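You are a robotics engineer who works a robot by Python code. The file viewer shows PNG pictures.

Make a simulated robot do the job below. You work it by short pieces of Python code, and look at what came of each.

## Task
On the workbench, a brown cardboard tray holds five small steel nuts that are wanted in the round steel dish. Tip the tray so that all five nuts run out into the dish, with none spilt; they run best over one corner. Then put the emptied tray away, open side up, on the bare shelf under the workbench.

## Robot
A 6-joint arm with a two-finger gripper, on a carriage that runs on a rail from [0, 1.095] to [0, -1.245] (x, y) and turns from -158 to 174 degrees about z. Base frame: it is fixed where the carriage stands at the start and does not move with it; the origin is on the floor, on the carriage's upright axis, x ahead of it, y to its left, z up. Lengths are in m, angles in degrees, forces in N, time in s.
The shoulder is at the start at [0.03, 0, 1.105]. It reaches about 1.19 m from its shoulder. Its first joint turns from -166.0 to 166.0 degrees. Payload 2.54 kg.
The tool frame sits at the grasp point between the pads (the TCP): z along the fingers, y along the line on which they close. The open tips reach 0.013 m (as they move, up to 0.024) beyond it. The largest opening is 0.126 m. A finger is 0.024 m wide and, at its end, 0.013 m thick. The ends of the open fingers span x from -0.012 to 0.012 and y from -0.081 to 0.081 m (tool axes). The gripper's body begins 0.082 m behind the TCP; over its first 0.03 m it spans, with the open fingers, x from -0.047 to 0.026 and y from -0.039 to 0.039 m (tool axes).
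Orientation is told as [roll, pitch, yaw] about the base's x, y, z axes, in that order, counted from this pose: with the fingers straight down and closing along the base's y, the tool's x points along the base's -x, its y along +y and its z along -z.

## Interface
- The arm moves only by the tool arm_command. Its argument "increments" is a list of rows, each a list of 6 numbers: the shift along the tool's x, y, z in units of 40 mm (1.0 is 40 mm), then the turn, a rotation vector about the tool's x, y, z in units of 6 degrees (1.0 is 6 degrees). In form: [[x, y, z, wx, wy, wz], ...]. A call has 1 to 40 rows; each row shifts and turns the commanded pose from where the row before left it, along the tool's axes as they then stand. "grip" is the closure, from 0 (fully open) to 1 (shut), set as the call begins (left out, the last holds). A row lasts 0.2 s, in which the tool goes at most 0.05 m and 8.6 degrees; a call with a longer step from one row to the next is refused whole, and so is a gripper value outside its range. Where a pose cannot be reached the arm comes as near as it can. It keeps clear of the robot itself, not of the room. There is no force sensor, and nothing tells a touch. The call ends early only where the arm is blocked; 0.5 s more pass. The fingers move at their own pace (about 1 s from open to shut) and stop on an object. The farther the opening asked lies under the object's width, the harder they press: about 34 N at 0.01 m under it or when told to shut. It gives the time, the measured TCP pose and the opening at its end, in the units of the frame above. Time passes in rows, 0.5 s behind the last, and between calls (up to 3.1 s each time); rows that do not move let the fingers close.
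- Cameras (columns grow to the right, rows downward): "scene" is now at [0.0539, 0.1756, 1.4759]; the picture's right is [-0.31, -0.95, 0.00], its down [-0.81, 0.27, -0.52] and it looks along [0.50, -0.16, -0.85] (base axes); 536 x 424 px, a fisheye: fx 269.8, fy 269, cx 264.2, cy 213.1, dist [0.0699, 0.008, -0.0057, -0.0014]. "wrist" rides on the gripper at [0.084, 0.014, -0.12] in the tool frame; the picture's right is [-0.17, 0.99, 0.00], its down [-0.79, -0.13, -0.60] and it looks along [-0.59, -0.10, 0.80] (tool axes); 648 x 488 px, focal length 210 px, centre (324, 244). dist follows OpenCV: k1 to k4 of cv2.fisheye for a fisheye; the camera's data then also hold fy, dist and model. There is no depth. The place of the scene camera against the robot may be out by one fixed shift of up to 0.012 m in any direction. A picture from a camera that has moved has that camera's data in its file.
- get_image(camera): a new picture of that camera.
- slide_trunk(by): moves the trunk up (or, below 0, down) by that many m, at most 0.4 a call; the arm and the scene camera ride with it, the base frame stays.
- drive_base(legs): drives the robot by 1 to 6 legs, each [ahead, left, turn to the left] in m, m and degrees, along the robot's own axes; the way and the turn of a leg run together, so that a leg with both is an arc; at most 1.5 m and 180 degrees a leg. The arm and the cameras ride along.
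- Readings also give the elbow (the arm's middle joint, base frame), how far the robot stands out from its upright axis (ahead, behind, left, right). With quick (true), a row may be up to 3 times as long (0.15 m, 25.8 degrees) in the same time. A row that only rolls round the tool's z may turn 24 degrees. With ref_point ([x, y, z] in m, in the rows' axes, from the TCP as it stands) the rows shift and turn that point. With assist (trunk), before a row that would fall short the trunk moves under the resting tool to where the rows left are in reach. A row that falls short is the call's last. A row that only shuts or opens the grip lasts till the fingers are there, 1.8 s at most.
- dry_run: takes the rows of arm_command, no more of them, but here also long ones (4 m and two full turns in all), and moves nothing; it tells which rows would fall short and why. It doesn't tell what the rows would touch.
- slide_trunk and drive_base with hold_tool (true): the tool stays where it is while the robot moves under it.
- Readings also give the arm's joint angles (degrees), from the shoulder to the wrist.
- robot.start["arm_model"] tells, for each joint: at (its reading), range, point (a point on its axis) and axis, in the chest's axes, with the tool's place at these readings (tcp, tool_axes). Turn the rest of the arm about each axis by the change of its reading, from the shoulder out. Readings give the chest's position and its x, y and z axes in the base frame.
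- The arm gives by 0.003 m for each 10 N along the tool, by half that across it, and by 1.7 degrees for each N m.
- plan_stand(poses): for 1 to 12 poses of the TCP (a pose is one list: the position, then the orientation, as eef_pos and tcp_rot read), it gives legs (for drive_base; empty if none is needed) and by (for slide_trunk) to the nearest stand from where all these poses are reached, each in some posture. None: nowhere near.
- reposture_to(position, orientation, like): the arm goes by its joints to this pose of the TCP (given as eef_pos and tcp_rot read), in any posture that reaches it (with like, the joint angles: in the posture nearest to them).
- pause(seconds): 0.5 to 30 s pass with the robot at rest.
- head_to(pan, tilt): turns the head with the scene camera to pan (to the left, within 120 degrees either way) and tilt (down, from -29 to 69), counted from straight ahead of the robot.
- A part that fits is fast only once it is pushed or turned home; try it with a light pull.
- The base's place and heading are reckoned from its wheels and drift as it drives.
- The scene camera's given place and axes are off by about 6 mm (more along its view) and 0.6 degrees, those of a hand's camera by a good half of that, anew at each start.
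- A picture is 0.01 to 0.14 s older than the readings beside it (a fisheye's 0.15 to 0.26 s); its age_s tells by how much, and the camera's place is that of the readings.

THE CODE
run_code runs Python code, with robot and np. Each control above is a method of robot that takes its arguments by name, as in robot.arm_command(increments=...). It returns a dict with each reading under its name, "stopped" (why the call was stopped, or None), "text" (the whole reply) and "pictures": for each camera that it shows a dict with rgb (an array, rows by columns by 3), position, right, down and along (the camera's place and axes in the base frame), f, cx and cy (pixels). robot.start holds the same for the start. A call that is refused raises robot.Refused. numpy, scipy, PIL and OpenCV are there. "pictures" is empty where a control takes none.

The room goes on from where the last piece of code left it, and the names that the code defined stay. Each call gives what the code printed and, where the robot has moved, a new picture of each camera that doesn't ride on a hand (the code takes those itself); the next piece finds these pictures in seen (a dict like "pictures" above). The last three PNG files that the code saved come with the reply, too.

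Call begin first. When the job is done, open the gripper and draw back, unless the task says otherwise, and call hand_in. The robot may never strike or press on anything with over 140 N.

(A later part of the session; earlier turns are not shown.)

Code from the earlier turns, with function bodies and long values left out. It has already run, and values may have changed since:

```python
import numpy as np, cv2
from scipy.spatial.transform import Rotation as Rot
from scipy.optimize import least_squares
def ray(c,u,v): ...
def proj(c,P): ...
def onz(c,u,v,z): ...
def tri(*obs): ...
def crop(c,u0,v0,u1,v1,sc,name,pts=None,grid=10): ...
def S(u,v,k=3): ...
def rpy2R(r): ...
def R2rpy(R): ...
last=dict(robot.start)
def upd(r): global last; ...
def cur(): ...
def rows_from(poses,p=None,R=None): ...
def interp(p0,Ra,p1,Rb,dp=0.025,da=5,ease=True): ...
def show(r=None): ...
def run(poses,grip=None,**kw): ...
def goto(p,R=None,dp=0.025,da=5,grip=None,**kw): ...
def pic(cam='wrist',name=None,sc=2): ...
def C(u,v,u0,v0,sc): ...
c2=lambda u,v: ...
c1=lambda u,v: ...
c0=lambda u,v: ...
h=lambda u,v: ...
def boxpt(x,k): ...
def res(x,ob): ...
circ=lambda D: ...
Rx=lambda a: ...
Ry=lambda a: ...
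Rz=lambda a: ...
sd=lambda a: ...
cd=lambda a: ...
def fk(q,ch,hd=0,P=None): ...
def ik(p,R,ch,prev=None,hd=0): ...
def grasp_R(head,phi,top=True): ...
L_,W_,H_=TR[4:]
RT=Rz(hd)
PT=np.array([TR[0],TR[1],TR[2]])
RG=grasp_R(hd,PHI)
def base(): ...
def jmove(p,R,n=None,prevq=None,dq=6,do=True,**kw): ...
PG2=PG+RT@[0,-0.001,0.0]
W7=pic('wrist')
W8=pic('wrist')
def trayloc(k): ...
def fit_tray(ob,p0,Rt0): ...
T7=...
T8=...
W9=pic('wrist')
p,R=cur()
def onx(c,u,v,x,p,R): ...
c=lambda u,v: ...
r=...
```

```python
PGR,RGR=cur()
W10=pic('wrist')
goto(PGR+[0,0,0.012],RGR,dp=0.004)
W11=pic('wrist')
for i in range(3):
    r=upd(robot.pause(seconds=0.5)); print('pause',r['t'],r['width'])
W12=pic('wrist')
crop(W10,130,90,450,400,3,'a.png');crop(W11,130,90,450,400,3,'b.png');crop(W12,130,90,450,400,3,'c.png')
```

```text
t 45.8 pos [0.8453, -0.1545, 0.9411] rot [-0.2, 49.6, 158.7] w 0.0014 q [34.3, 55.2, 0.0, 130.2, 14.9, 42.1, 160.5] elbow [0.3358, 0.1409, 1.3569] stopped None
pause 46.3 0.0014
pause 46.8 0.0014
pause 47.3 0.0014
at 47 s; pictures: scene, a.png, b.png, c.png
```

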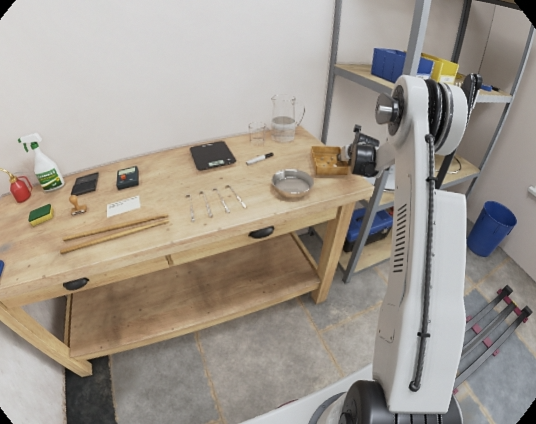

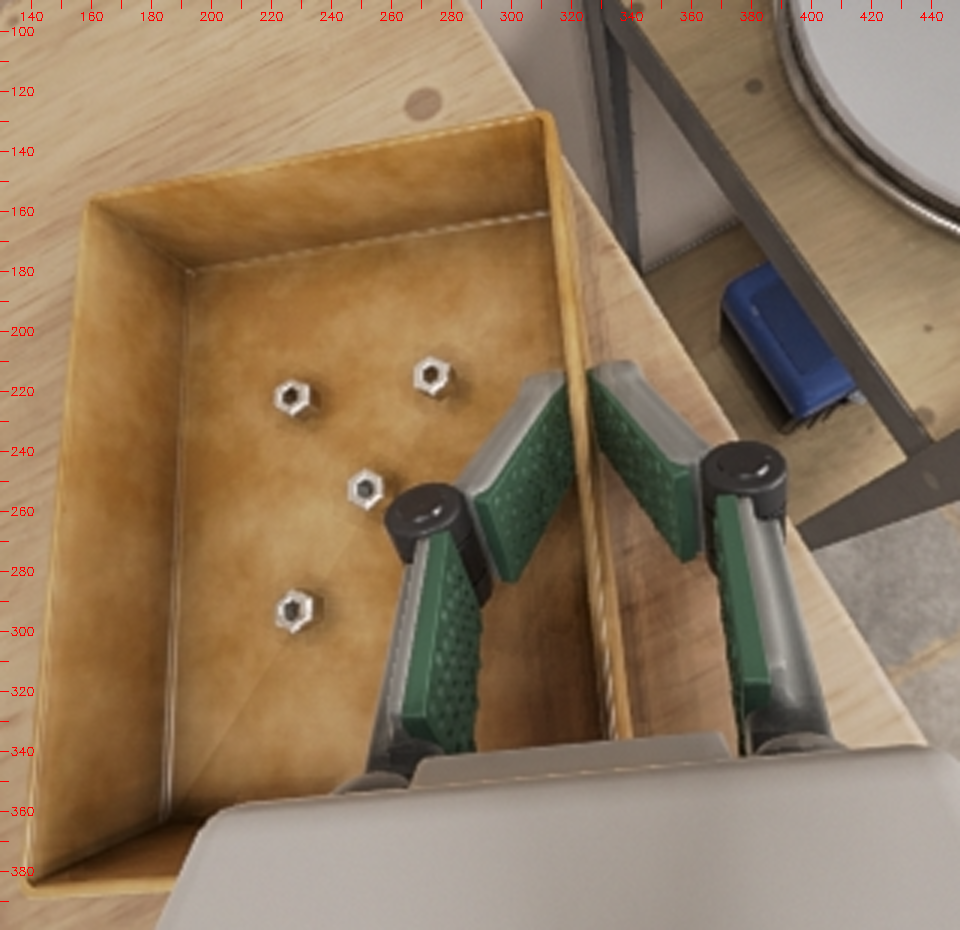

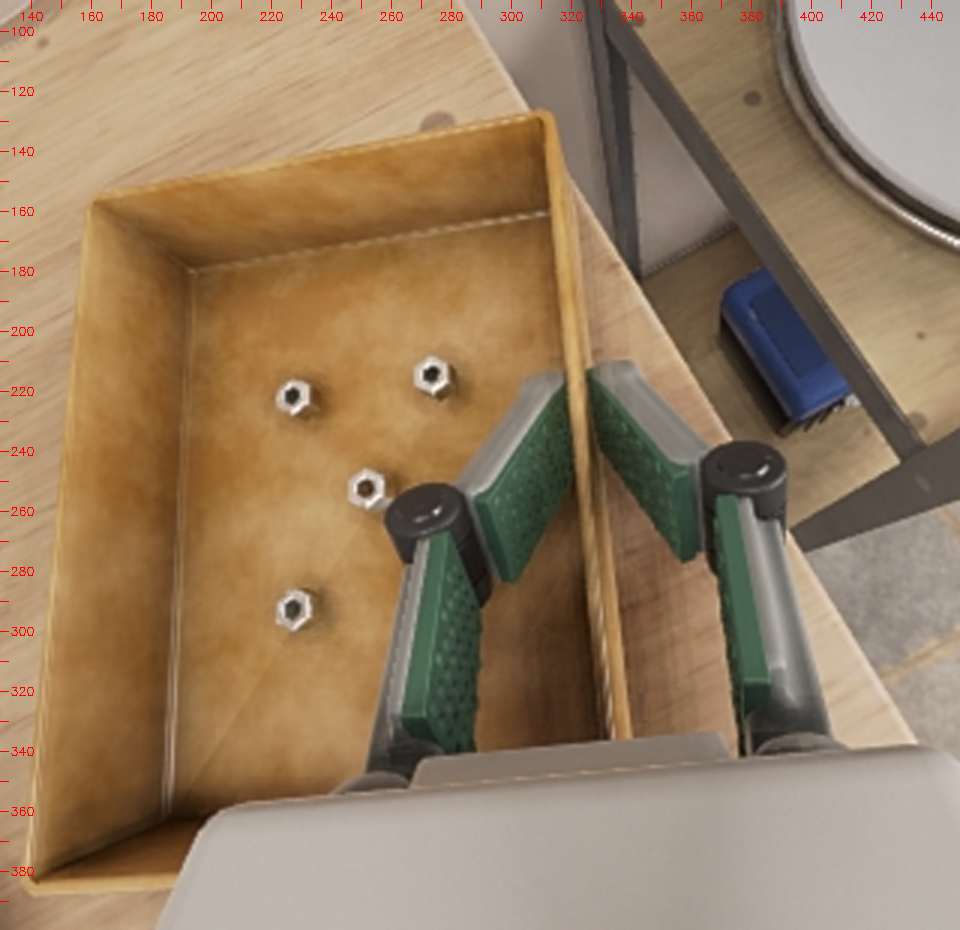

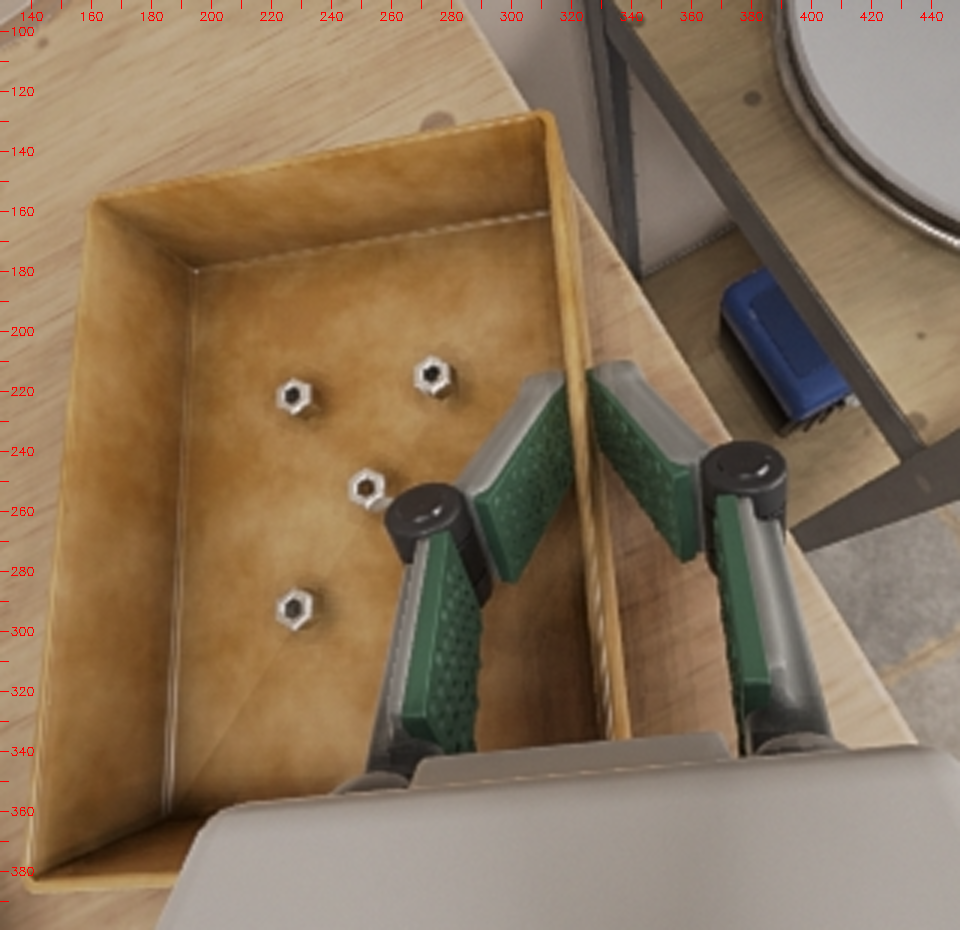

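```python
def gray(c): return cv2.cvtColor(c['rgb'],cv2.COLOR_RGB2GRAY).astype(np.float32)
def shift(a,b,u,v,r=12):
    A=gray(a)[v-r:v+r,u-r:u+r];B=gray(b)
    M=np.array([[1,0,u-r],[0,1,v-r]],np.float32)
    try:
        cc,M=cv2.findTransformECC(A,B,M,cv2.MOTION_TRANSLATION,(3,100,1e-5),None,1)
        return np.round([M[0,2]-(u-r),M[1,2]-(v-r)],2)
    except Exception as e: return None
feat=[(227,222),(273,214),(227,293),(194,180),(185,361)]
print([shift(W10,W11,*f) for f in feat]);print([shift(W10,W12,*f) for f in feat])
upd(robot.pause(seconds=10)); show()
W13=pic('wrist');print([shift(W10,W13,*f) for f in feat])
for d in ([0,0.01,0.016],[-0.01,0.02,0.016],[-0.01,0.02,0.02]):
    goto(PGR+d,RGR,dp=0.008)
    W13=pic('wrist');print([shift(W10,W13,*f) for f in feat])
```

```text
[array([ 0.4 , -0.12], dtype=float32), array([ 0.21, -0.05], dtype=float32), array([ 0.08, -0.41], dtype=float32), array([ 0.77, -0.21], dtype=float32), array([ 0.43, -0.79], dtype=float32)]
[array([ 0.55, -0.26], dtype=float32), array([ 0.28, -0.11], dtype=float32), array([ 0.25, -0.65], dtype=float32), array([ 1.29, -0.37], dtype=float32), array([ 0.53, -1.06], dtype=float32)]
t 57.3 pos [0.8453, -0.1545, 0.941] rot [-0.3, 49.7, 158.6] w 0.0014 q [34.3, 55.2, 0.0, 130.2, 14.9, 42.1, 160.5] elbow [0.3358, 0.1409, 1.3569] stopped None
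[array([ 1.65, -1.33], dtype=float32), array([ 1.1 , -0.72], dtype=float32), array([ 0.29, -2.12], dtype=float32), array([ 3.66, -1.38], dtype=float32), array([ 1.48, -3.39], dtype=float32)]
t 58.5 pos [0.8455, -0.1456, 0.9454] rot [-0.2, 49.7, 158.6] w 0.0014 q [33.7, 54.3, 0.0, 130.4, 14.3, 41.9, 161.3] elbow [0.3296, 0.1496, 1.3653] stopped None
[array([ 1.83, -1.44], dtype=float32), array([ 1.19, -0.75], dtype=float32), array([ 0.23, -2.41], dtype=float32), array([ 3.84, -1.53], dtype=float32), array([ 1.62, -3.63], dtype=float32)]
t 60.3 pos [0.8353, -0.1341, 0.9463] rot [-0.3, 49.7, 158.6] w 0.0014 q [33.4, 52.8, 0.0, 132.1, 14.0, 41.9, 161.8] elbow [0.3303, 0.1514, 1.3733] stopped None
[array([ 2.04, -1.61], dtype=float32), array([ 1.18, -0.84], dtype=float32), array([ 0.33, -2.69], dtype=float32), array([ 4.32, -1.65], dtype=float32), array([ 1.75, -3.88], dtype=float32)]
t 61.1 pos [0.8351, -0.1352, 0.9485] rot [-1.0, 49.6, 157.5] w 0.0014 q [33.4, 52.6, 0.0, 131.8, 13.9, 41.8, 162.5] elbow [0.3276, 0.1532, 1.376] stopped None
[array([ 2.09, -1.69], dtype=float32), array([ 1.18, -0.82], dtype=float32), array([ 0.36, -2.74], dtype=float32), array([ 4.39, -1.75], dtype=float32), array([ 1.78, -3.97], dtype=float32)]
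at 61 s; pictures: scene
```

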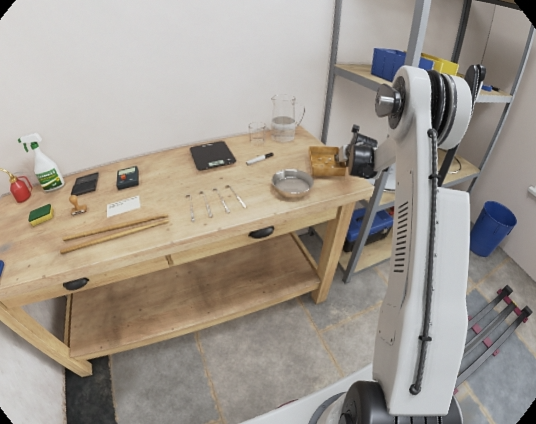

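```python
PT0=np.array([0.8722,-0.0968,0.899]); RT0=Rz(-21.3)
tin_p=RGR.T@(PT0-PGR); tin_R=RGR.T@RT0
PIV=np.array([0,0,0.017])
def tray_in_tool(g,b=0):
    Q=Rx(g)@Ry(b); return PIV+Q@(tin_p-PIV),Q@tin_R
CT=dict(position=RGR.T@(W10['position']-PGR),right=RGR.T@W10['right'],down=RGR.T@W10['down'],along=RGR.T@W10['along'],f=W10['f'],cx=324.,cy=244.)
floc=[]
for (u,v),z in zip(feat,[.008,.008,.008,.003,.003]):
    floc.append(RT0.T@(onz(W10,u,v,PT0[2]+z)-PT0))
print(np.array(floc))
sh=np.array([shift(W10,W13,*f) for f in feat])
def rs(x):
    p,R=tray_in_tool(*x); return np.concatenate([proj(CT,p+R@l)-(np.array(f)+s_) for l,f,s_ in zip(floc,feat,sh)])
f=least_squares(rs,[0,0]); print('creep',f.x,f.fun)
GAM=f.x
# surface samples of the tray
g=np.linspace(-1,1,25)
pts=[[a*L_/2,b*W_/2,0] for a in g for b in g]
for z in np.linspace(0,H_,6):
    pts+=[[a*L_/2,b*W_/2,z] for a in np.linspace(-1,1,60) for b in(-1,1)]+[[b*L_/2,a*W_/2,z] for a in np.linspace(-1,1,60) for b in(-1,1)]
TP=np.array(pts)
DC=np.array([0.779,0.120])
def clear(P):
    r=np.linalg.norm(P[:,:2]-DC,axis=1); z=P[:,2]
    prof=np.array([[0.0,0.905],[0.03,0.905],[0.055,0.905],[0.0627,0.9116],[0.068,0.925],[0.0752,0.941]])
    pr=np.concatenate([np.linspace(prof[i],prof[i+1],20) for i in range(len(prof)-1)])
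    d=np.hypot(r[:,None]-pr[None,:,0],z[:,None]-pr[None,:,1]).min()
    below=(z<np.where(r<0.0752,np.interp(r,prof[:,0],prof[:,1]),0.899)).any()
    return -1 if below else min(d,(z-0.899).min())
LIP=np.array([L_/2,W_/2,H_])
def trayR(th,dh,da=43):
    return Rz(dh)@Ry(th)@Rz(-da)
def tool_for(Rt,lip,gam):
    p,R=tray_in_tool(*gam); Rtool=Rt@R.T
    return lip-Rt@LIP-Rtool@p,Rtool
dhf=lambda th:np.interp(th,[0,20,40,60,80,100,150],[35,55,85,112,128,134,138])
ch,hb=base(); q=np.array(last['joint angles'],float)
for th in range(0,151,10):
    Rt=trayR(th,dhf(th)); dh=dhf(th)
    for z in np.arange(0.91,1.05,0.001):
        lip=np.r_[DC-0.008*np.array([cd(dh),sd(dh)]),z]
        if clear((TP-LIP)@Rt.T+lip)>0.012: break
    p,R=tool_for(Rt,lip,GAM); q=ik(p,R,ch,q,hb)
    print(th,round(z,3),p,'head',round(np.degrees(np.arctan2(R[1,2],R[0,2]))),'cam',p+R@CT['position'],'wr',p-R[:,2]*.236,q.round(0))
```

```text
[[ 0.0287  0.0221  0.008 ]
 [ 0.0295 -0.02    0.008 ]
 [-0.0323  0.0222  0.008 ]
 [ 0.0794  0.0593  0.003 ]
 [-0.0813  0.0611  0.003 ]]
creep [-1.7677  0.1122] [-0.2541 -0.0017 -0.0964 -0.1071  0.0738  0.2671 -0.6945 -0.0486 -1.0729 -0.9211]
0 0.994 [0.6678 0.001  0.9841] head -6 cam [ 0.629  -0.0123  1.125 ] wr [0.4891 0.0183 1.1373] [ 36.  32.   0. 147.  31.  49. 140.]
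10 0.985 [ 0.6906 -0.0161  1.0016] head -2 cam [ 0.6724 -0.0182  1.1471] wr [ 0.5319 -0.0098  1.1761] [ 36.  32.   0. 138.  27.  56. 131.]
20 0.977 [ 0.7185 -0.0252  1.0195] head -2 cam [ 0.7156 -0.0095  1.1653] wr [ 0.5795 -0.0203  1.2101] [ 34.  34.   0. 131.  21.  60. 122.]
30 0.969 [ 0.7614 -0.0269  1.0362] head 0 cam [0.7631 0.0111 1.1778] wr [ 0.6376 -0.026   1.237 ] [ 32.  37.   0. 123.  18.  63. 108.]
40 0.961 [ 0.8012 -0.0127  1.0508] head -2 cam [0.7951 0.0484 1.184 ] wr [ 0.6845 -0.0086  1.2558] [ 29.  39.   0. 118.  14.  64.  94.]
50 0.953 [0.829  0.0134 1.0626] head -6 cam [0.8056 0.0933 1.1833] wr [0.7092 0.0255 1.2656] [ 26.  39.   0. 117.  11.  61.  82.]
60 0.943 [0.8448 0.0471 1.0692] head -7 cam [0.7959 0.1377 1.1737] wr [0.7125 0.0632 1.2639] [ 23.  38.   0. 118.  11.  57.  68.]
70 0.933 [0.8427 0.0771 1.0719] head -10 cam [0.7734 0.1743 1.1571] wr [0.693  0.103  1.2524] [ 21.  35.   0. 122.   9.  51.  60.]
80 0.924 [0.8327 0.1061 1.0714] head -9 cam [0.7425 0.203  1.1346] wr [0.6624 0.1345 1.2323] [ 19.  32.   0. 128.  10.  44.  49.]
90 0.917 [0.8162 0.1287 1.0684] head -12 cam [0.7152 0.2275 1.1078] wr [0.6276 0.1677 1.2048] [ 17.  30.   0. 134.   7.  36.  46.]
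100 0.917 [0.7973 0.1496 1.0678] head -12 cam [0.688  0.2464 1.0821] wr [0.5921 0.1941 1.1755] [ 16.  30.   0. 141.   6.  27.  41.]
110 0.917 [0.7786 0.1683 1.0626] head -14 cam [0.6678 0.2637 1.0515] wr [0.5615 0.2213 1.1384] [ 14.  31.   0. 149.  -1.  19.  43.]
120 0.917 [0.7603 0.1855 1.053 ] head -14 cam [0.6511 0.2765 1.0167] wr [0.5352 0.2426 1.0945] [ 12.  35.   0. 157. -13.  10.  50.]
130 0.917 [0.7431 0.2008 1.0393] head -14 cam [0.6387 0.2844 0.979 ] wr [0.5141 0.2577 1.0453] [ 11.  41.   0. 167. -66.   4.  97.]
140 0.917 [0.7274 0.2138 1.0218] head -13 cam [0.631  0.2874 0.9393] wr [0.4991 0.2661 0.9922] [  10.   49.    0.  175. -159.    8.  185.]
150 0.925 [0.7138 0.2241 1.0092] head -11 cam [0.6284 0.2856 0.907 ] wr [0.491  0.2677 0.9447] [  10.   56.    0.  181. -176.   16.  198.]
at 61 s; pictures: none, as the robot has not moved
```

```python
def pour_pose(th,gam,dz=0):
    hh=np.interp(th,[0,30,60,90,120,150],[-15,-8,-2,4,10,12])
    p,R=tray_in_tool(*gam); t=(trayR(th,0)@R.T)[:,2]
    dh=hh-np.degrees(np.arctan2(t[1],t[0]))
    z=np.interp(th,[0,20,40,60,70,80,90,100,130,140,150],[1.0,0.984,0.967,0.949,0.940,0.932,0.926,0.925,0.925,0.927,0.932])+dz
    back=np.interp(th,[0,60,90,150],[0,0.005,0.012,0.012])
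    lip=np.r_[DC-back*np.array([cd(dh),sd(dh)]),z]
    Rt=trayR(th,dh)
    return tool_for(Rt,lip,gam),Rt,lip,dh
ch,hb=base(); q=np.array(last['joint angles'],float)
for th in range(0,151,10):
    (p,R),Rt,lip,dh=pour_pose(th,[-3,0]); q=ik(p,R,ch-[0,0,0.2],q,hb)
    print(th,round(dh),'clr',round(clear((TP-LIP)@Rt.T+lip),3),p,'cam',p+R@CT['position'],'wr',p-R[:,2]*.236,q.round(0))
```

```text
0 24 clr 0.019 [0.6542 0.0274 0.9901] cam [0.6128 0.0194 1.1306] wr [0.4804 0.074  1.1428] [ 32.   9.   0. 120.  18.  43. 158.]
10 33 clr 0.02 [0.6697 0.0092 1.0086] cam [0.651  0.0085 1.1541] wr [0.5149 0.044  1.1833] [ 32.  12.   0. 113.  17.  51. 148.]
20 45 clr 0.02 [ 0.6979 -0.0078  1.0266] cam [0.6979 0.0055 1.1726] wr [0.562  0.0169 1.2179] [ 32.  17.   0. 106.  15.  57. 135.]
30 60 clr 0.02 [ 0.7399 -0.0174  1.0427] cam [0.7488 0.0174 1.185 ] wr [ 0.6194 -0.0005  1.245 ] [ 31.  23.   0. 100.  13.  62. 119.]
40 79 clr 0.019 [ 0.7893 -0.0099  1.0569] cam [0.7907 0.0496 1.1909] wr [0.6764 0.0019 1.2638] [ 28.  30.   0.  94.  12.  64. 101.]
50 99 clr 0.019 [0.8304 0.0178 1.0678] cam [0.8077 0.0964 1.1896] wr [0.7144 0.0259 1.2732] [25. 33.  0. 91. 12. 63. 81.]
60 117 clr 0.018 [0.8497 0.0556 1.0754] cam [0.7956 0.1415 1.1812] wr [0.7206 0.0601 1.2729] [23. 32.  0. 91. 13. 59. 63.]
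70 130 clr 0.017 [0.8492 0.0896 1.0791] cam [0.7658 0.1736 1.1658] wr [0.7011 0.0896 1.2628] [21. 28.  0. 95. 16. 54. 47.]
80 140 clr 0.018 [0.8359 0.1167 1.0796] cam [0.7291 0.1936 1.1445] wr [0.6666 0.1108 1.244 ] [ 21.  23.   0. 100.  22.  48.  32.]
90 147 clr 0.015 [0.8157 0.1369 1.0776] cam [0.6922 0.2044 1.1188] wr [0.6262 0.1236 1.2176] [ 21.  18.   0. 106.  30.  43.  16.]
100 153 clr 0.018 [0.7903 0.1524 1.076 ] cam [0.6563 0.2098 1.0922] wr [0.5833 0.1306 1.1874] [ 22.  14.   0. 111.  41.  39.  -0.]
110 157 clr 0.02 [0.7638 0.1631 1.0709] cam [0.6253 0.2104 1.0615] wr [0.5437 0.1322 1.1502] [ 23.  12.   0. 118.  55.  36. -19.]
120 161 clr 0.02 [0.738  0.1703 1.0613] cam [0.6006 0.2081 1.0266] wr [0.5098 0.13   1.1061] [ 25.  11.   0. 125.  71.  36. -38.]
130 162 clr 0.02 [0.7154 0.1764 1.0475] cam [0.585  0.2087 0.9887] wr [0.4837 0.1327 1.0566] [ 26.  13.   0. 134.  86.  36. -55.]
140 162 clr 0.022 [0.696  0.1818 1.032 ] cam [0.5769 0.2094 0.9509] wr [0.4661 0.1358 1.005 ] [ 26.  17.   0. 143. 101.  38. -72.]
150 162 clr 0.02 [0.6805 0.1873 1.0164] cam [0.5768 0.2106 0.9153] wr [0.4578 0.14   0.9541] [ 26.  23.   0. 152. 114.  41. -87.]
at 61 s; pictures: none, as the robot has not moved
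```

```python
def creep(c,ft=None,g0=None):
    # track tray features from their predicted places
    global GAM
    p,R=tray_in_tool(*GAM); out=[]
    for l,f in zip(floc,feat):
        if l[2]>0.005 and ft is None: continue
        q=proj(CT,p+R@l); r=12;u,v=f
        A=gray(W10)[v-r:v+r,u-r:u+r]; M=np.array([[1,0,q[0]-r],[0,1,q[1]-r]],np.float32)
        try:
            cc,M=cv2.findTransformECC(A,gray(c),M,cv2.MOTION_TRANSLATION,(3,100,1e-5),None,1)
            if cc>0.7: out.append((l,np.array([M[0,2]+r,M[1,2]+r])))
        except Exception: pass
    if not out: print('no track'); return
    def rs(x):
        p,R=tray_in_tool(*x); return np.concatenate([proj(CT,p+R@l)-q for l,q in out]+[[x[1]*0.5]])
    f=least_squares(rs,GAM); GAM=f.x; print('creep',f.x,'n',len(out),'res',np.abs(f.fun).max().round(2))
def overlay(c,name,sc=2):
    p,R=cur(); tp_,tR=tray_in_tool(*GAM)
    P=[p+R@(tp_+tR@trayloc((a,b,k))) for a in(-1,1) for b in(-1,1) for k in (1,2)]
    crop(c,0,0,c['rgb'].shape[1],c['rgb'].shape[0],sc,name,pts=P+circ([*DC,0.9396,0.0752]),grid=0)
p,R=cur()
goto([0.80,-0.11,1.0],RGR,dp=0.02)
r=upd(robot.slide_trunk(by=-0.2,hold_tool=True)); show()
(p,R),*_=pour_pose(0,GAM)
goto(p,R,dp=0.025)
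r=upd(robot.head_to(pan=-22,tilt=32))
W14=pic('wrist'); creep(W14,1); overlay(W14,'a.png')
```

```text
t 62.8 pos [0.7991, -0.1083, 1.0004] rot [0.0, 49.7, 158.8] w 0.0014 q [33.2, 43.9, 0.0, 131.6, 13.6, 41.8, 162.0] elbow [0.2876, 0.1792, 1.4263] stopped None
t 66.3 pos [0.7994, -0.1094, 1.002] rot [-0.1, 49.7, 158.8] w 0.0014 q [33.3, 30.8, 0.0, 109.2, 13.7, 41.8, 162.0] elbow [0.2233, 0.2242, 1.2892] stopped None
t 69.0 pos [0.6584, 0.0259, 0.9889] rot [-2.0, 49.1, 161.9] w 0.0014 q [31.3, 9.6, 0.0, 119.5, 17.2, 43.3, 158.6] elbow [0.0951, 0.3117, 1.3464] stopped None
creep [-2.3612 -0.1138] n 5 res 2.05
at 70 s; pictures: scene, a.png
```

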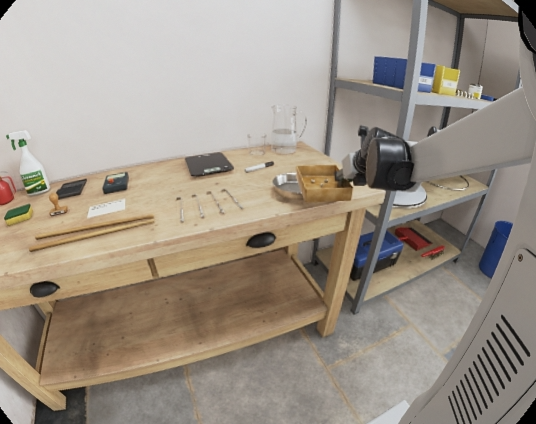

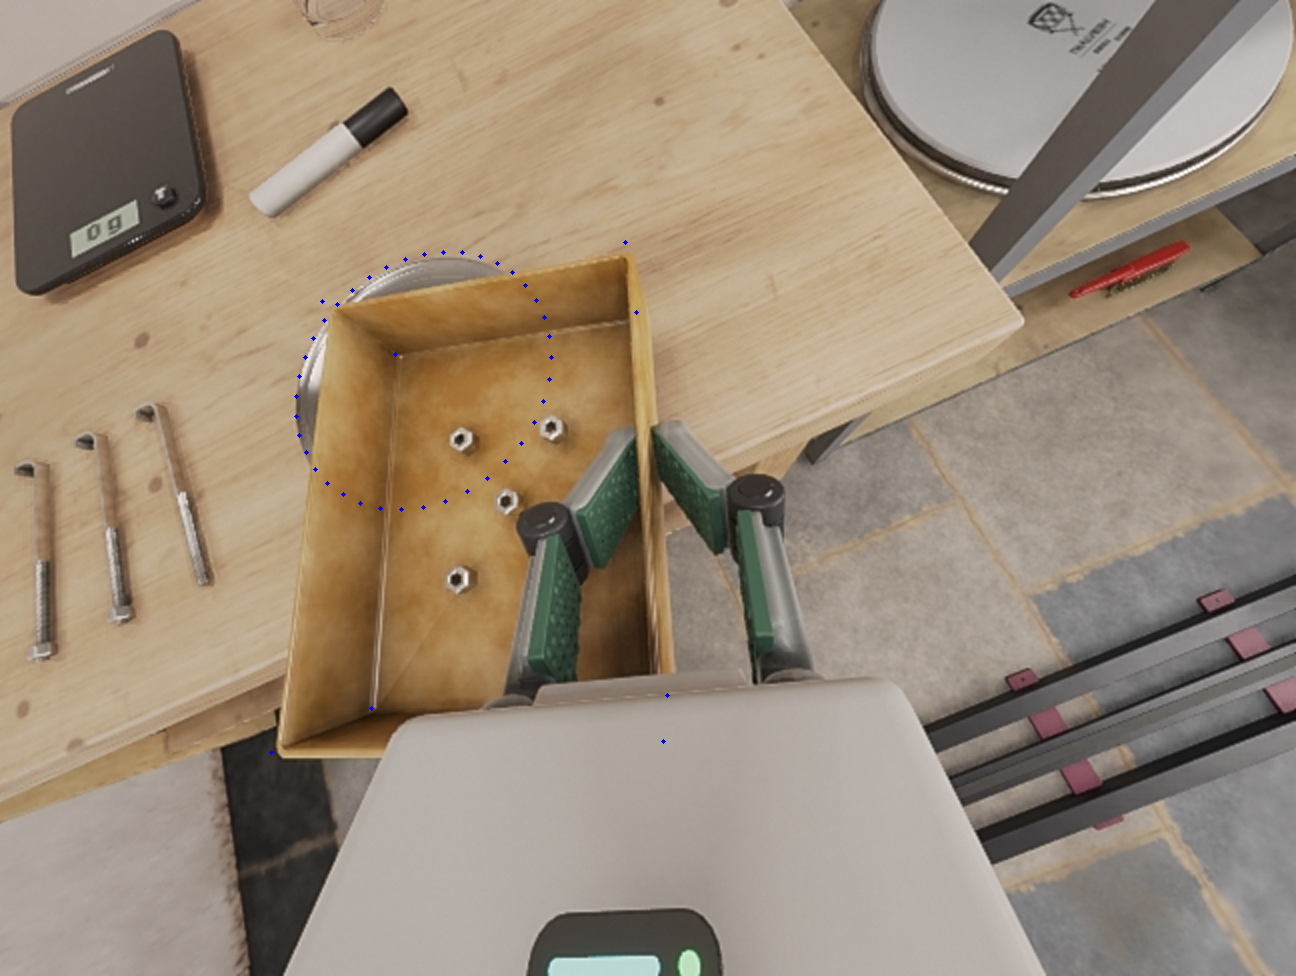

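```python
def tilt(th0,th1,step,dz=0,gam=None):
    n=int(np.ceil(abs(th1-th0)/step)); w=np.array([0.33,0.67]+[1]*max(n-1,0)+[0.67,0.33]); ts=np.cumsum(w)/w.sum()
    poses=[pour_pose(th0+(th1-th0)*t,GAM if gam is None else gam,dz)[0] for t in ts]
    d=robot.dry_run(increments=rows_from(poses)[:40])['text']
    if 'every row is in reach' not in d: print(d); return
    run(poses)
    p,R=cur(); tp_,tR=tray_in_tool(*GAM); Rt=R@tR; lip=p+R@tp_+Rt@LIP
    print('lip',lip,'tilt',np.degrees(np.arccos(Rt[2,2])).round(1),'clr',round(clear((TP-LIP)@Rt.T+lip),4))
tilt(0,60,2.0,gam=[-2.8,0])
W15=pic('wrist'); creep(W15); overlay(W15,'a.png')
crop(pic('scene'),240,120,400,240,6,'b.png')
```

```text
t 77.0 pos [0.8485, 0.0551, 1.0763] rot [33.6, -1.4, -89.5] w 0.0014 q [23.0, 31.6, 0.0, 91.8, 13.5, 58.9, 62.5] elbow [0.243, 0.2551, 1.2873] stopped None
lip [0.7798 0.1152 0.9503] tilt 59.9 clr 0.0197
no track
at 77 s; pictures: scene, a.png, b.png
```

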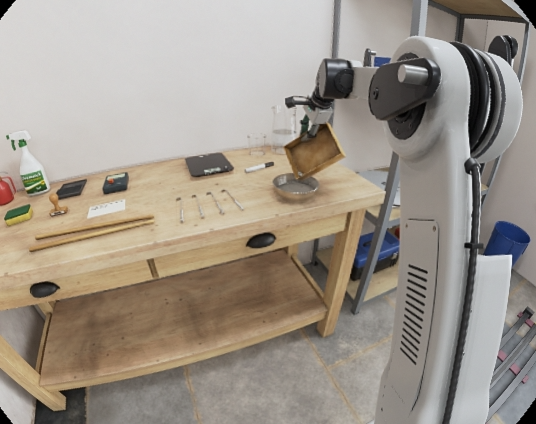

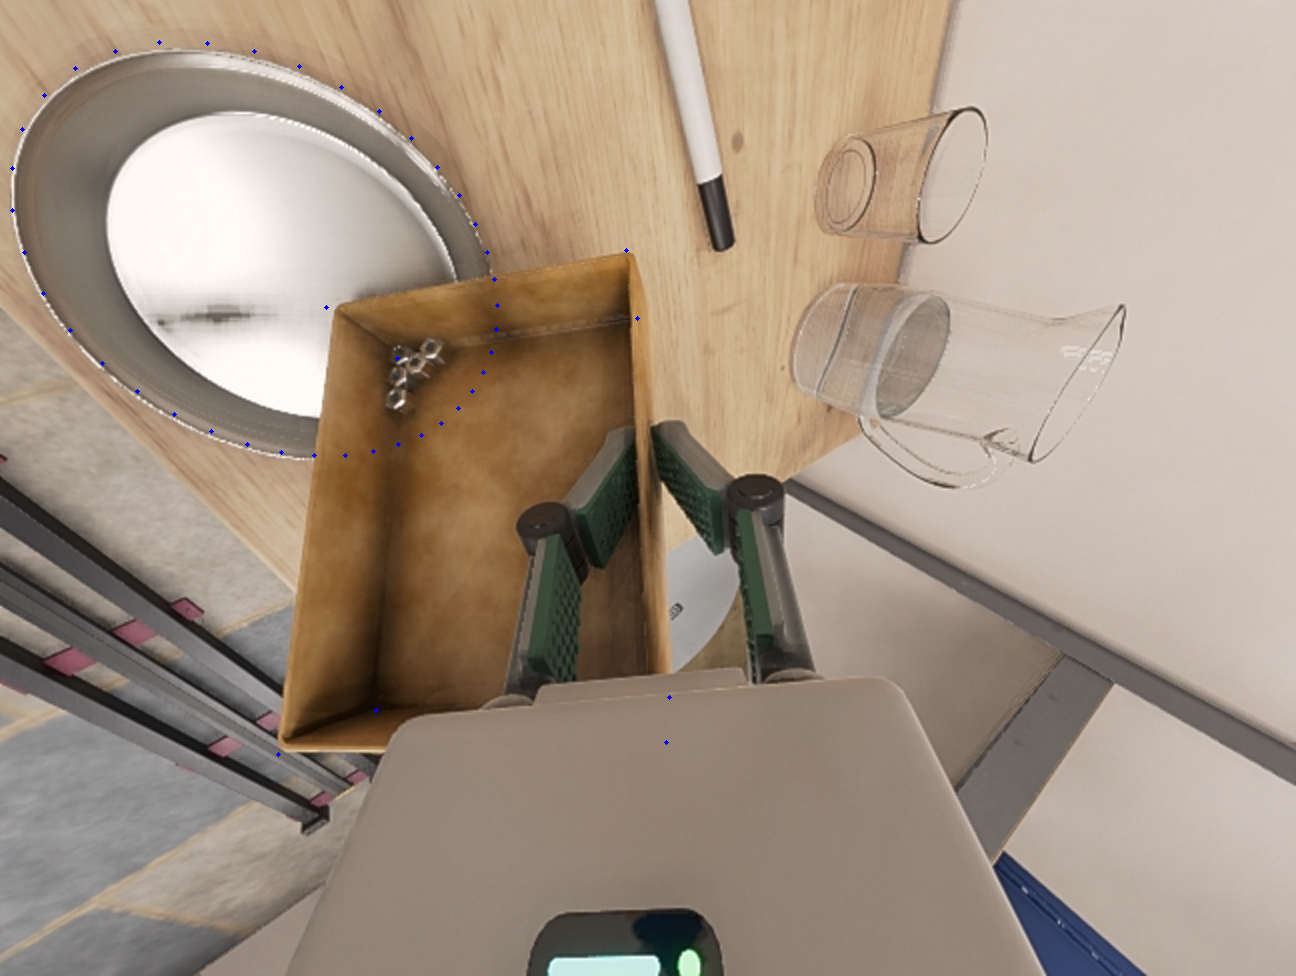

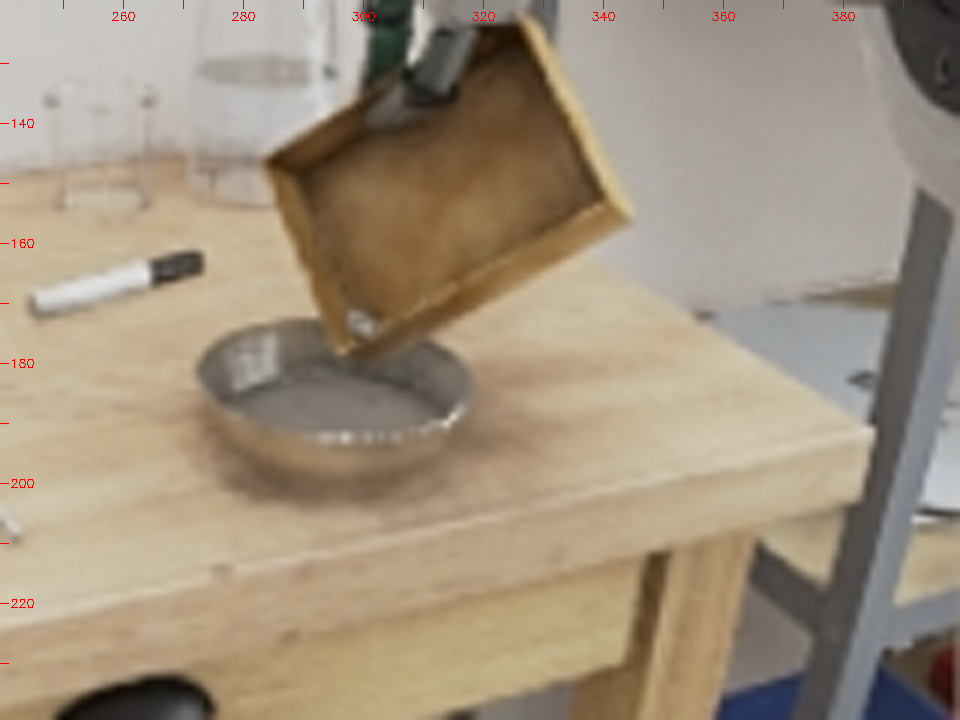

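```python
c=lambda u,v:C(u,v,130,90,3)
cor0=[c(87,199),c(22,893),c(552,110)]
corl=[RT0.T@(onz(W10,*q,PT0[2]+H_)-PT0) for q in cor0]; print(np.array(corl))
def fitgam(qs):
    global GAM
    def rs(x):
        p,R=tray_in_tool(*x); return np.concatenate([proj(CT,p+R@l)-np.array(q) for l,q in zip(corl,qs)])
    f=least_squares(rs,GAM); GAM=f.x; print('gam',f.x,f.fun.round(1))
fitgam([h(335,305),h(278,750),h(635,253)])
tilt(60,90,1.6)
W16=pic('wrist'); overlay(W16,'a.png')
crop(pic('scene'),240,120,400,240,6,'b.png')
```

```text
[[ 0.0802  0.0608  0.0401]
 [-0.0853  0.0625  0.0401]
 [ 0.0795 -0.0663  0.0401]]
gam [-3.4317 -0.0104] [-0.1  0.9 -0.1 -0.3 -0.4 -0.5]
t 81.8 pos [0.8167, 0.1373, 1.0767] rot [46.9, -28.1, -62.6] w 0.0014 q [20.7, 18.4, 0.0, 105.5, 28.6, 43.3, 17.0] elbow [0.1631, 0.2999, 1.3315] stopped None
lip [0.7892 0.1134 0.9252] tilt 89.8 clr 0.0147
at 82 s; pictures: scene, a.png, b.png
```

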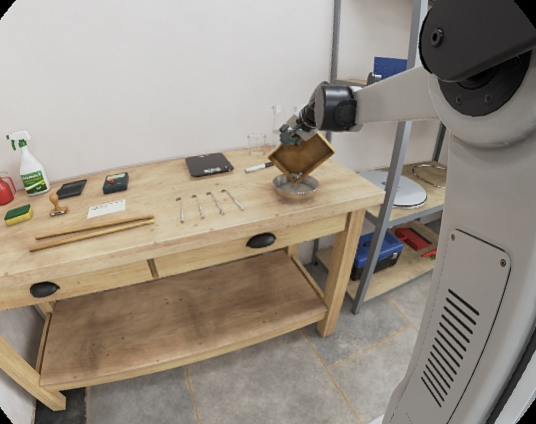

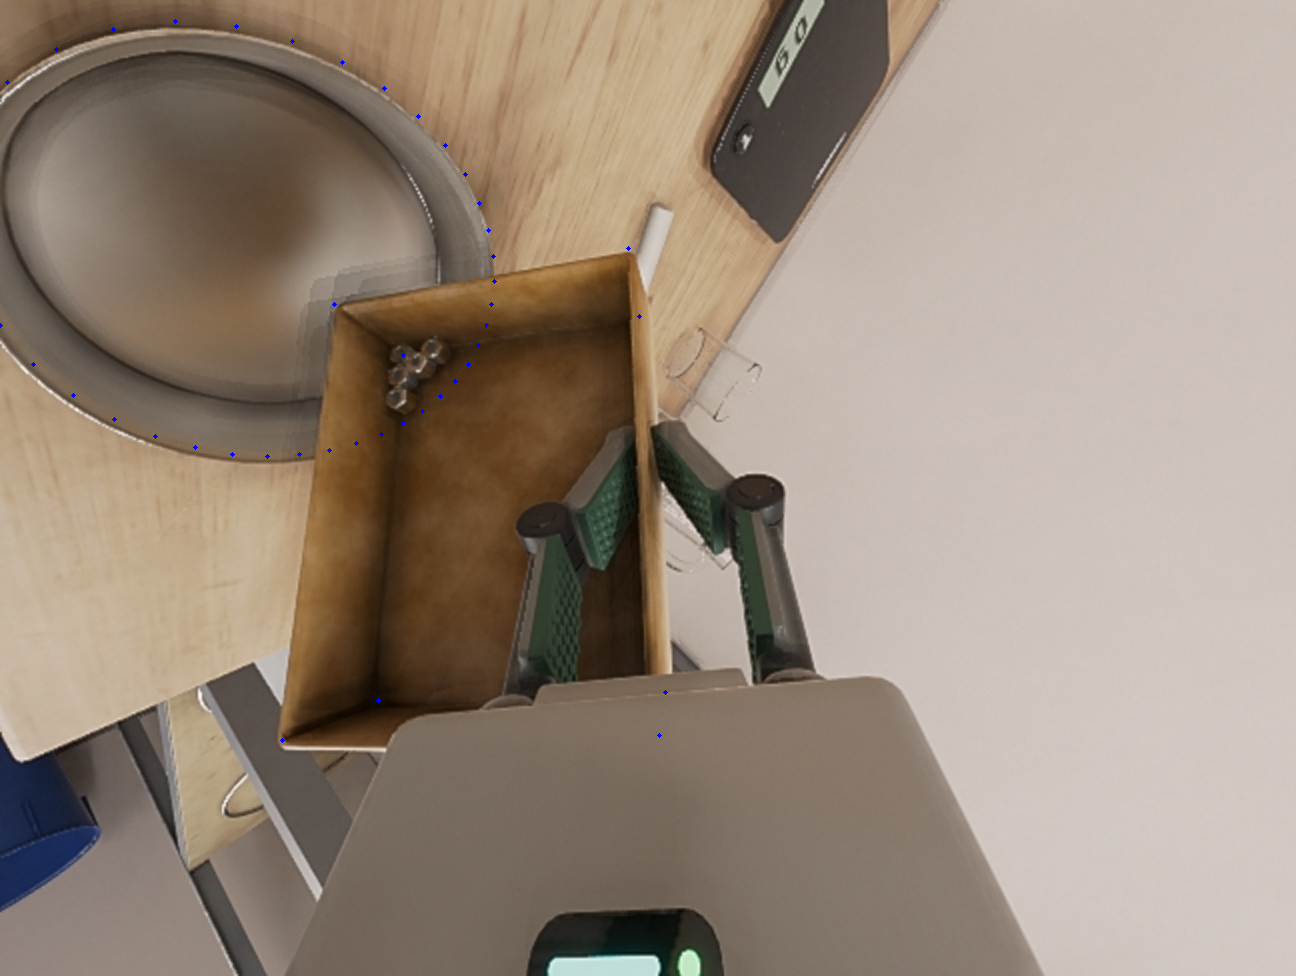

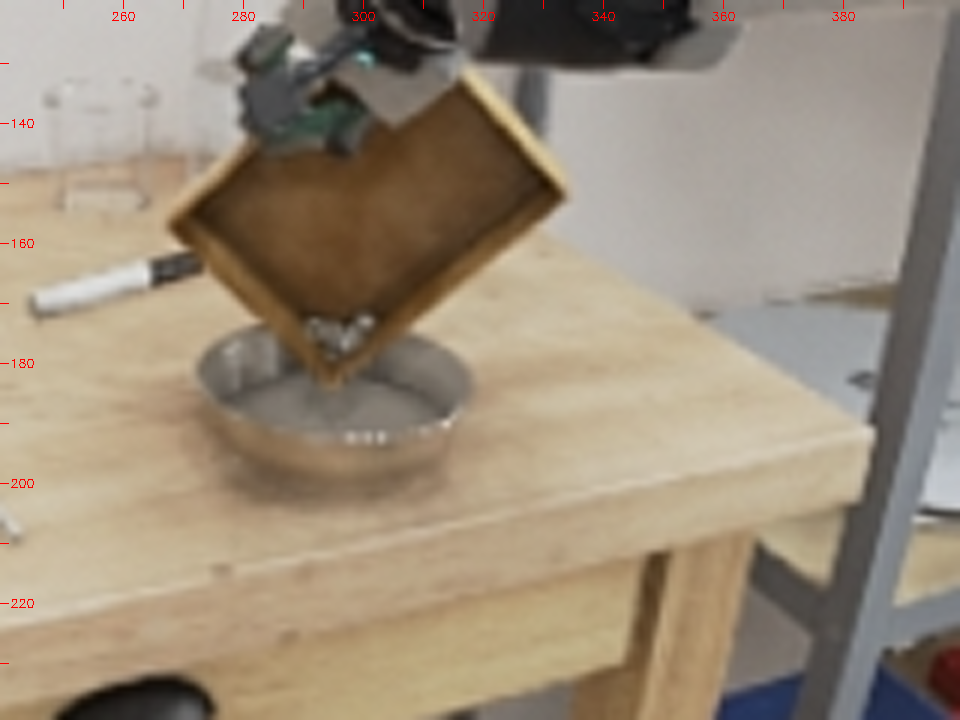

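```python
tilt(90,120,1.0)
W17=pic('wrist'); overlay(W17,'a.png')
crop(pic('scene'),240,120,400,240,6,'b.png')
```

```text
t 88.7 pos [0.7372, 0.1702, 1.0619] rot [71.8, -51.9, -65.3] w 0.0014 q [24.8, 11.5, 0.0, 124.9, 70.9, 36.3, -37.8] elbow [0.1097, 0.312, 1.3453] stopped None
lip [0.7902 0.1168 0.9255] tilt 120.0 clr 0.0205
at 89 s; pictures: scene, a.png, b.png
```

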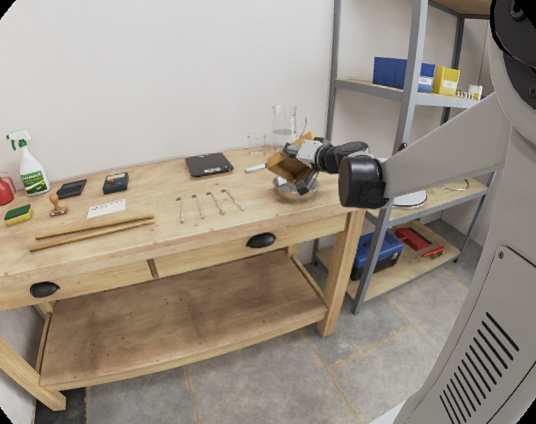

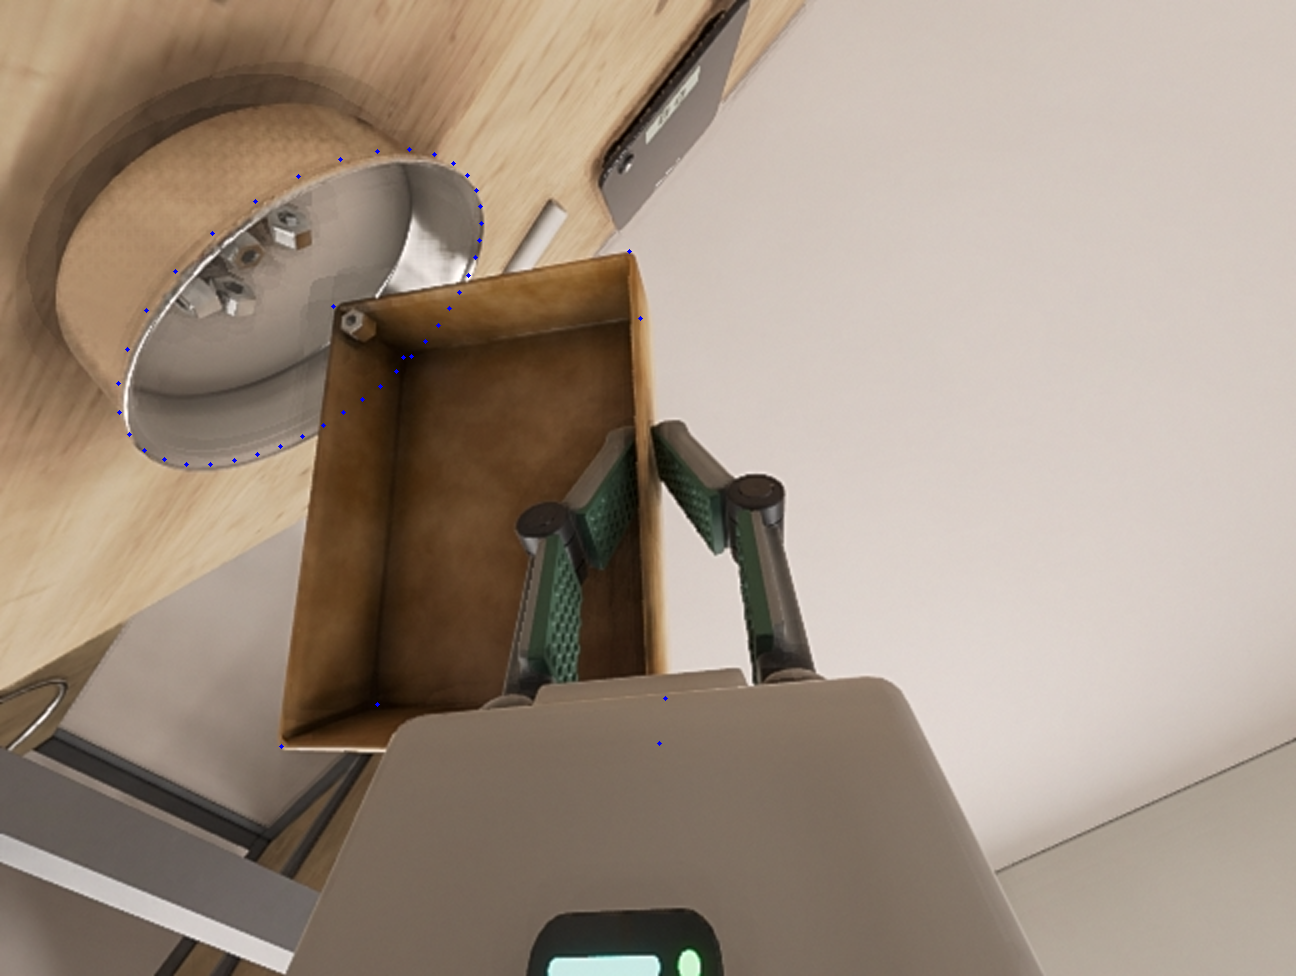

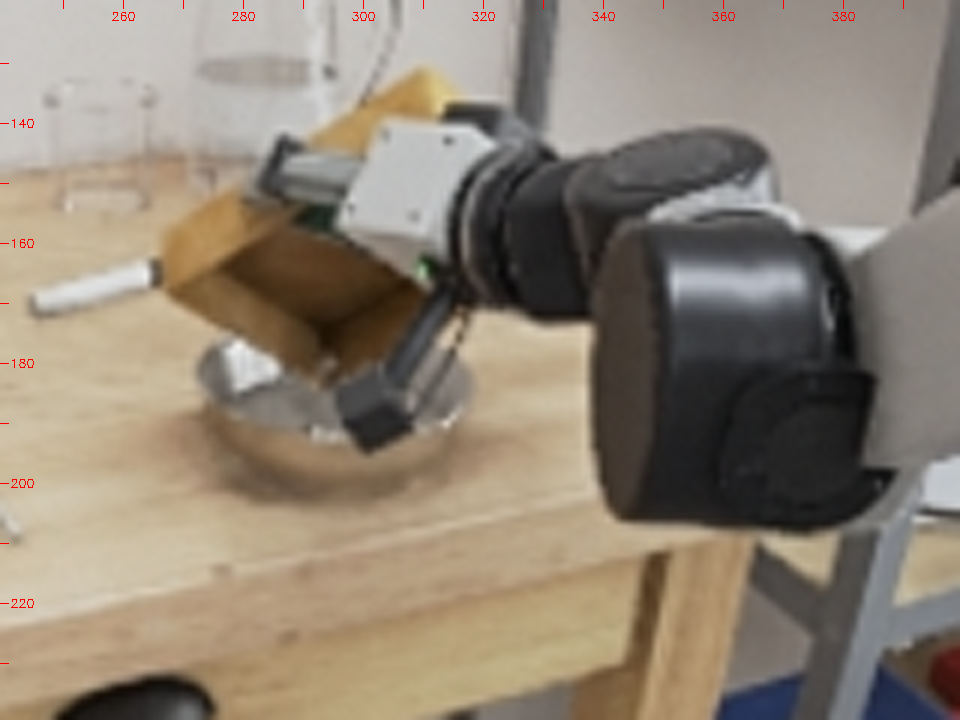

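```python
tilt(120,135,1.0)
upd(robot.pause(seconds=0.7))
W18=pic('wrist'); overlay(W18,'a.png')
```

```text
t 92.7 pos [0.7032, 0.177, 1.0387] rot [94.3, -60.9, -82.7] w 0.0014 q [26.2, 15.0, 0.0, 137.7, 93.5, 37.1, -63.8] elbow [0.1324, 0.2995, 1.339] stopped None
lip [0.7892 0.1142 0.925 ] tilt 135.2 clr 0.02
at 93 s; pictures: scene, a.png
```

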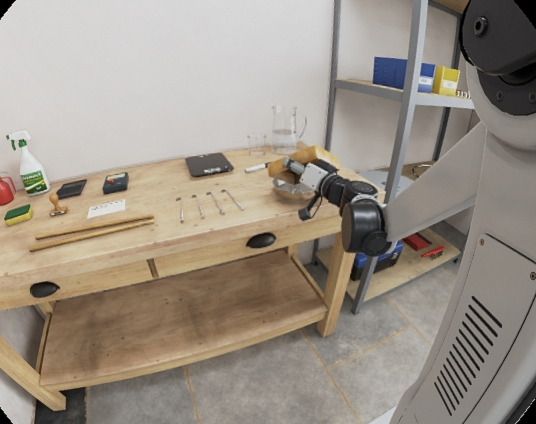

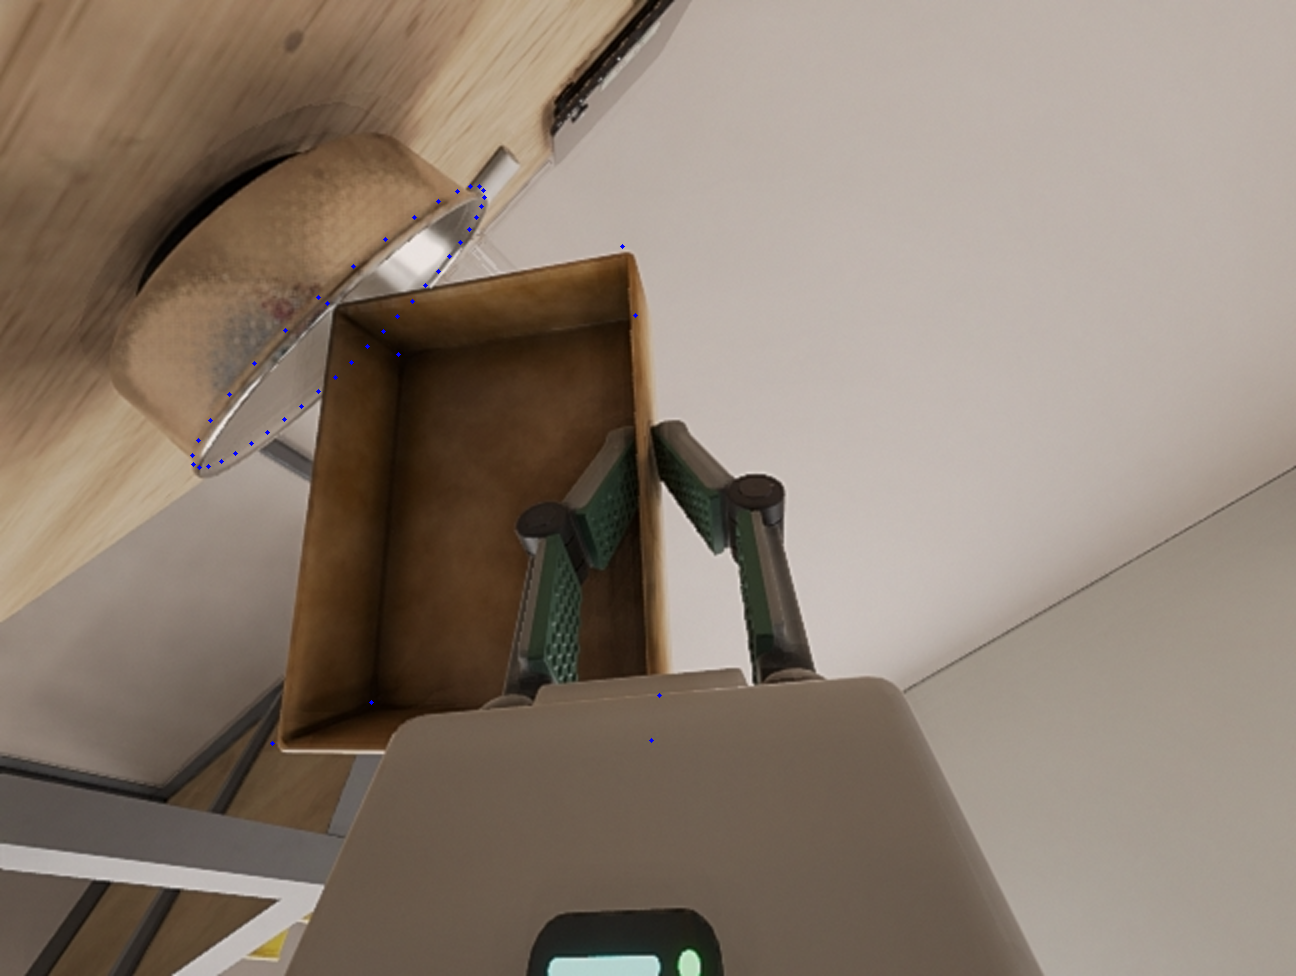

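```python
(p,R),*_=pour_pose(135,GAM,0.04); goto(p,R,dp=0.015)
tilt(135,80,3.0,dz=0.04)
W19=pic('wrist','a.png'); crop(W19,0,20,260,240,5,'b.png',grid=0)
```

```text
t 95.0 pos [0.7064, 0.1801, 1.082] rot [94.6, -60.4, -82.9] w 0.0014 q [25.8, 10.8, 0.0, 131.3, 93.8, 36.8, -63.5] elbow [0.1031, 0.3108, 1.3451] stopped None
t 100.1 pos [0.8348, 0.1164, 1.1184] rot [41.7, -19.3, -68.1] w 0.0014 q [20.4, 22.3, 0.0, 94.7, 20.5, 48.8, 32.6] elbow [0.1897, 0.2898, 1.3171] stopped None
lip [0.7845 0.1134 0.971 ] tilt 79.8 clr 0.0356
at 100 s; pictures: scene, a.png, b.png
```

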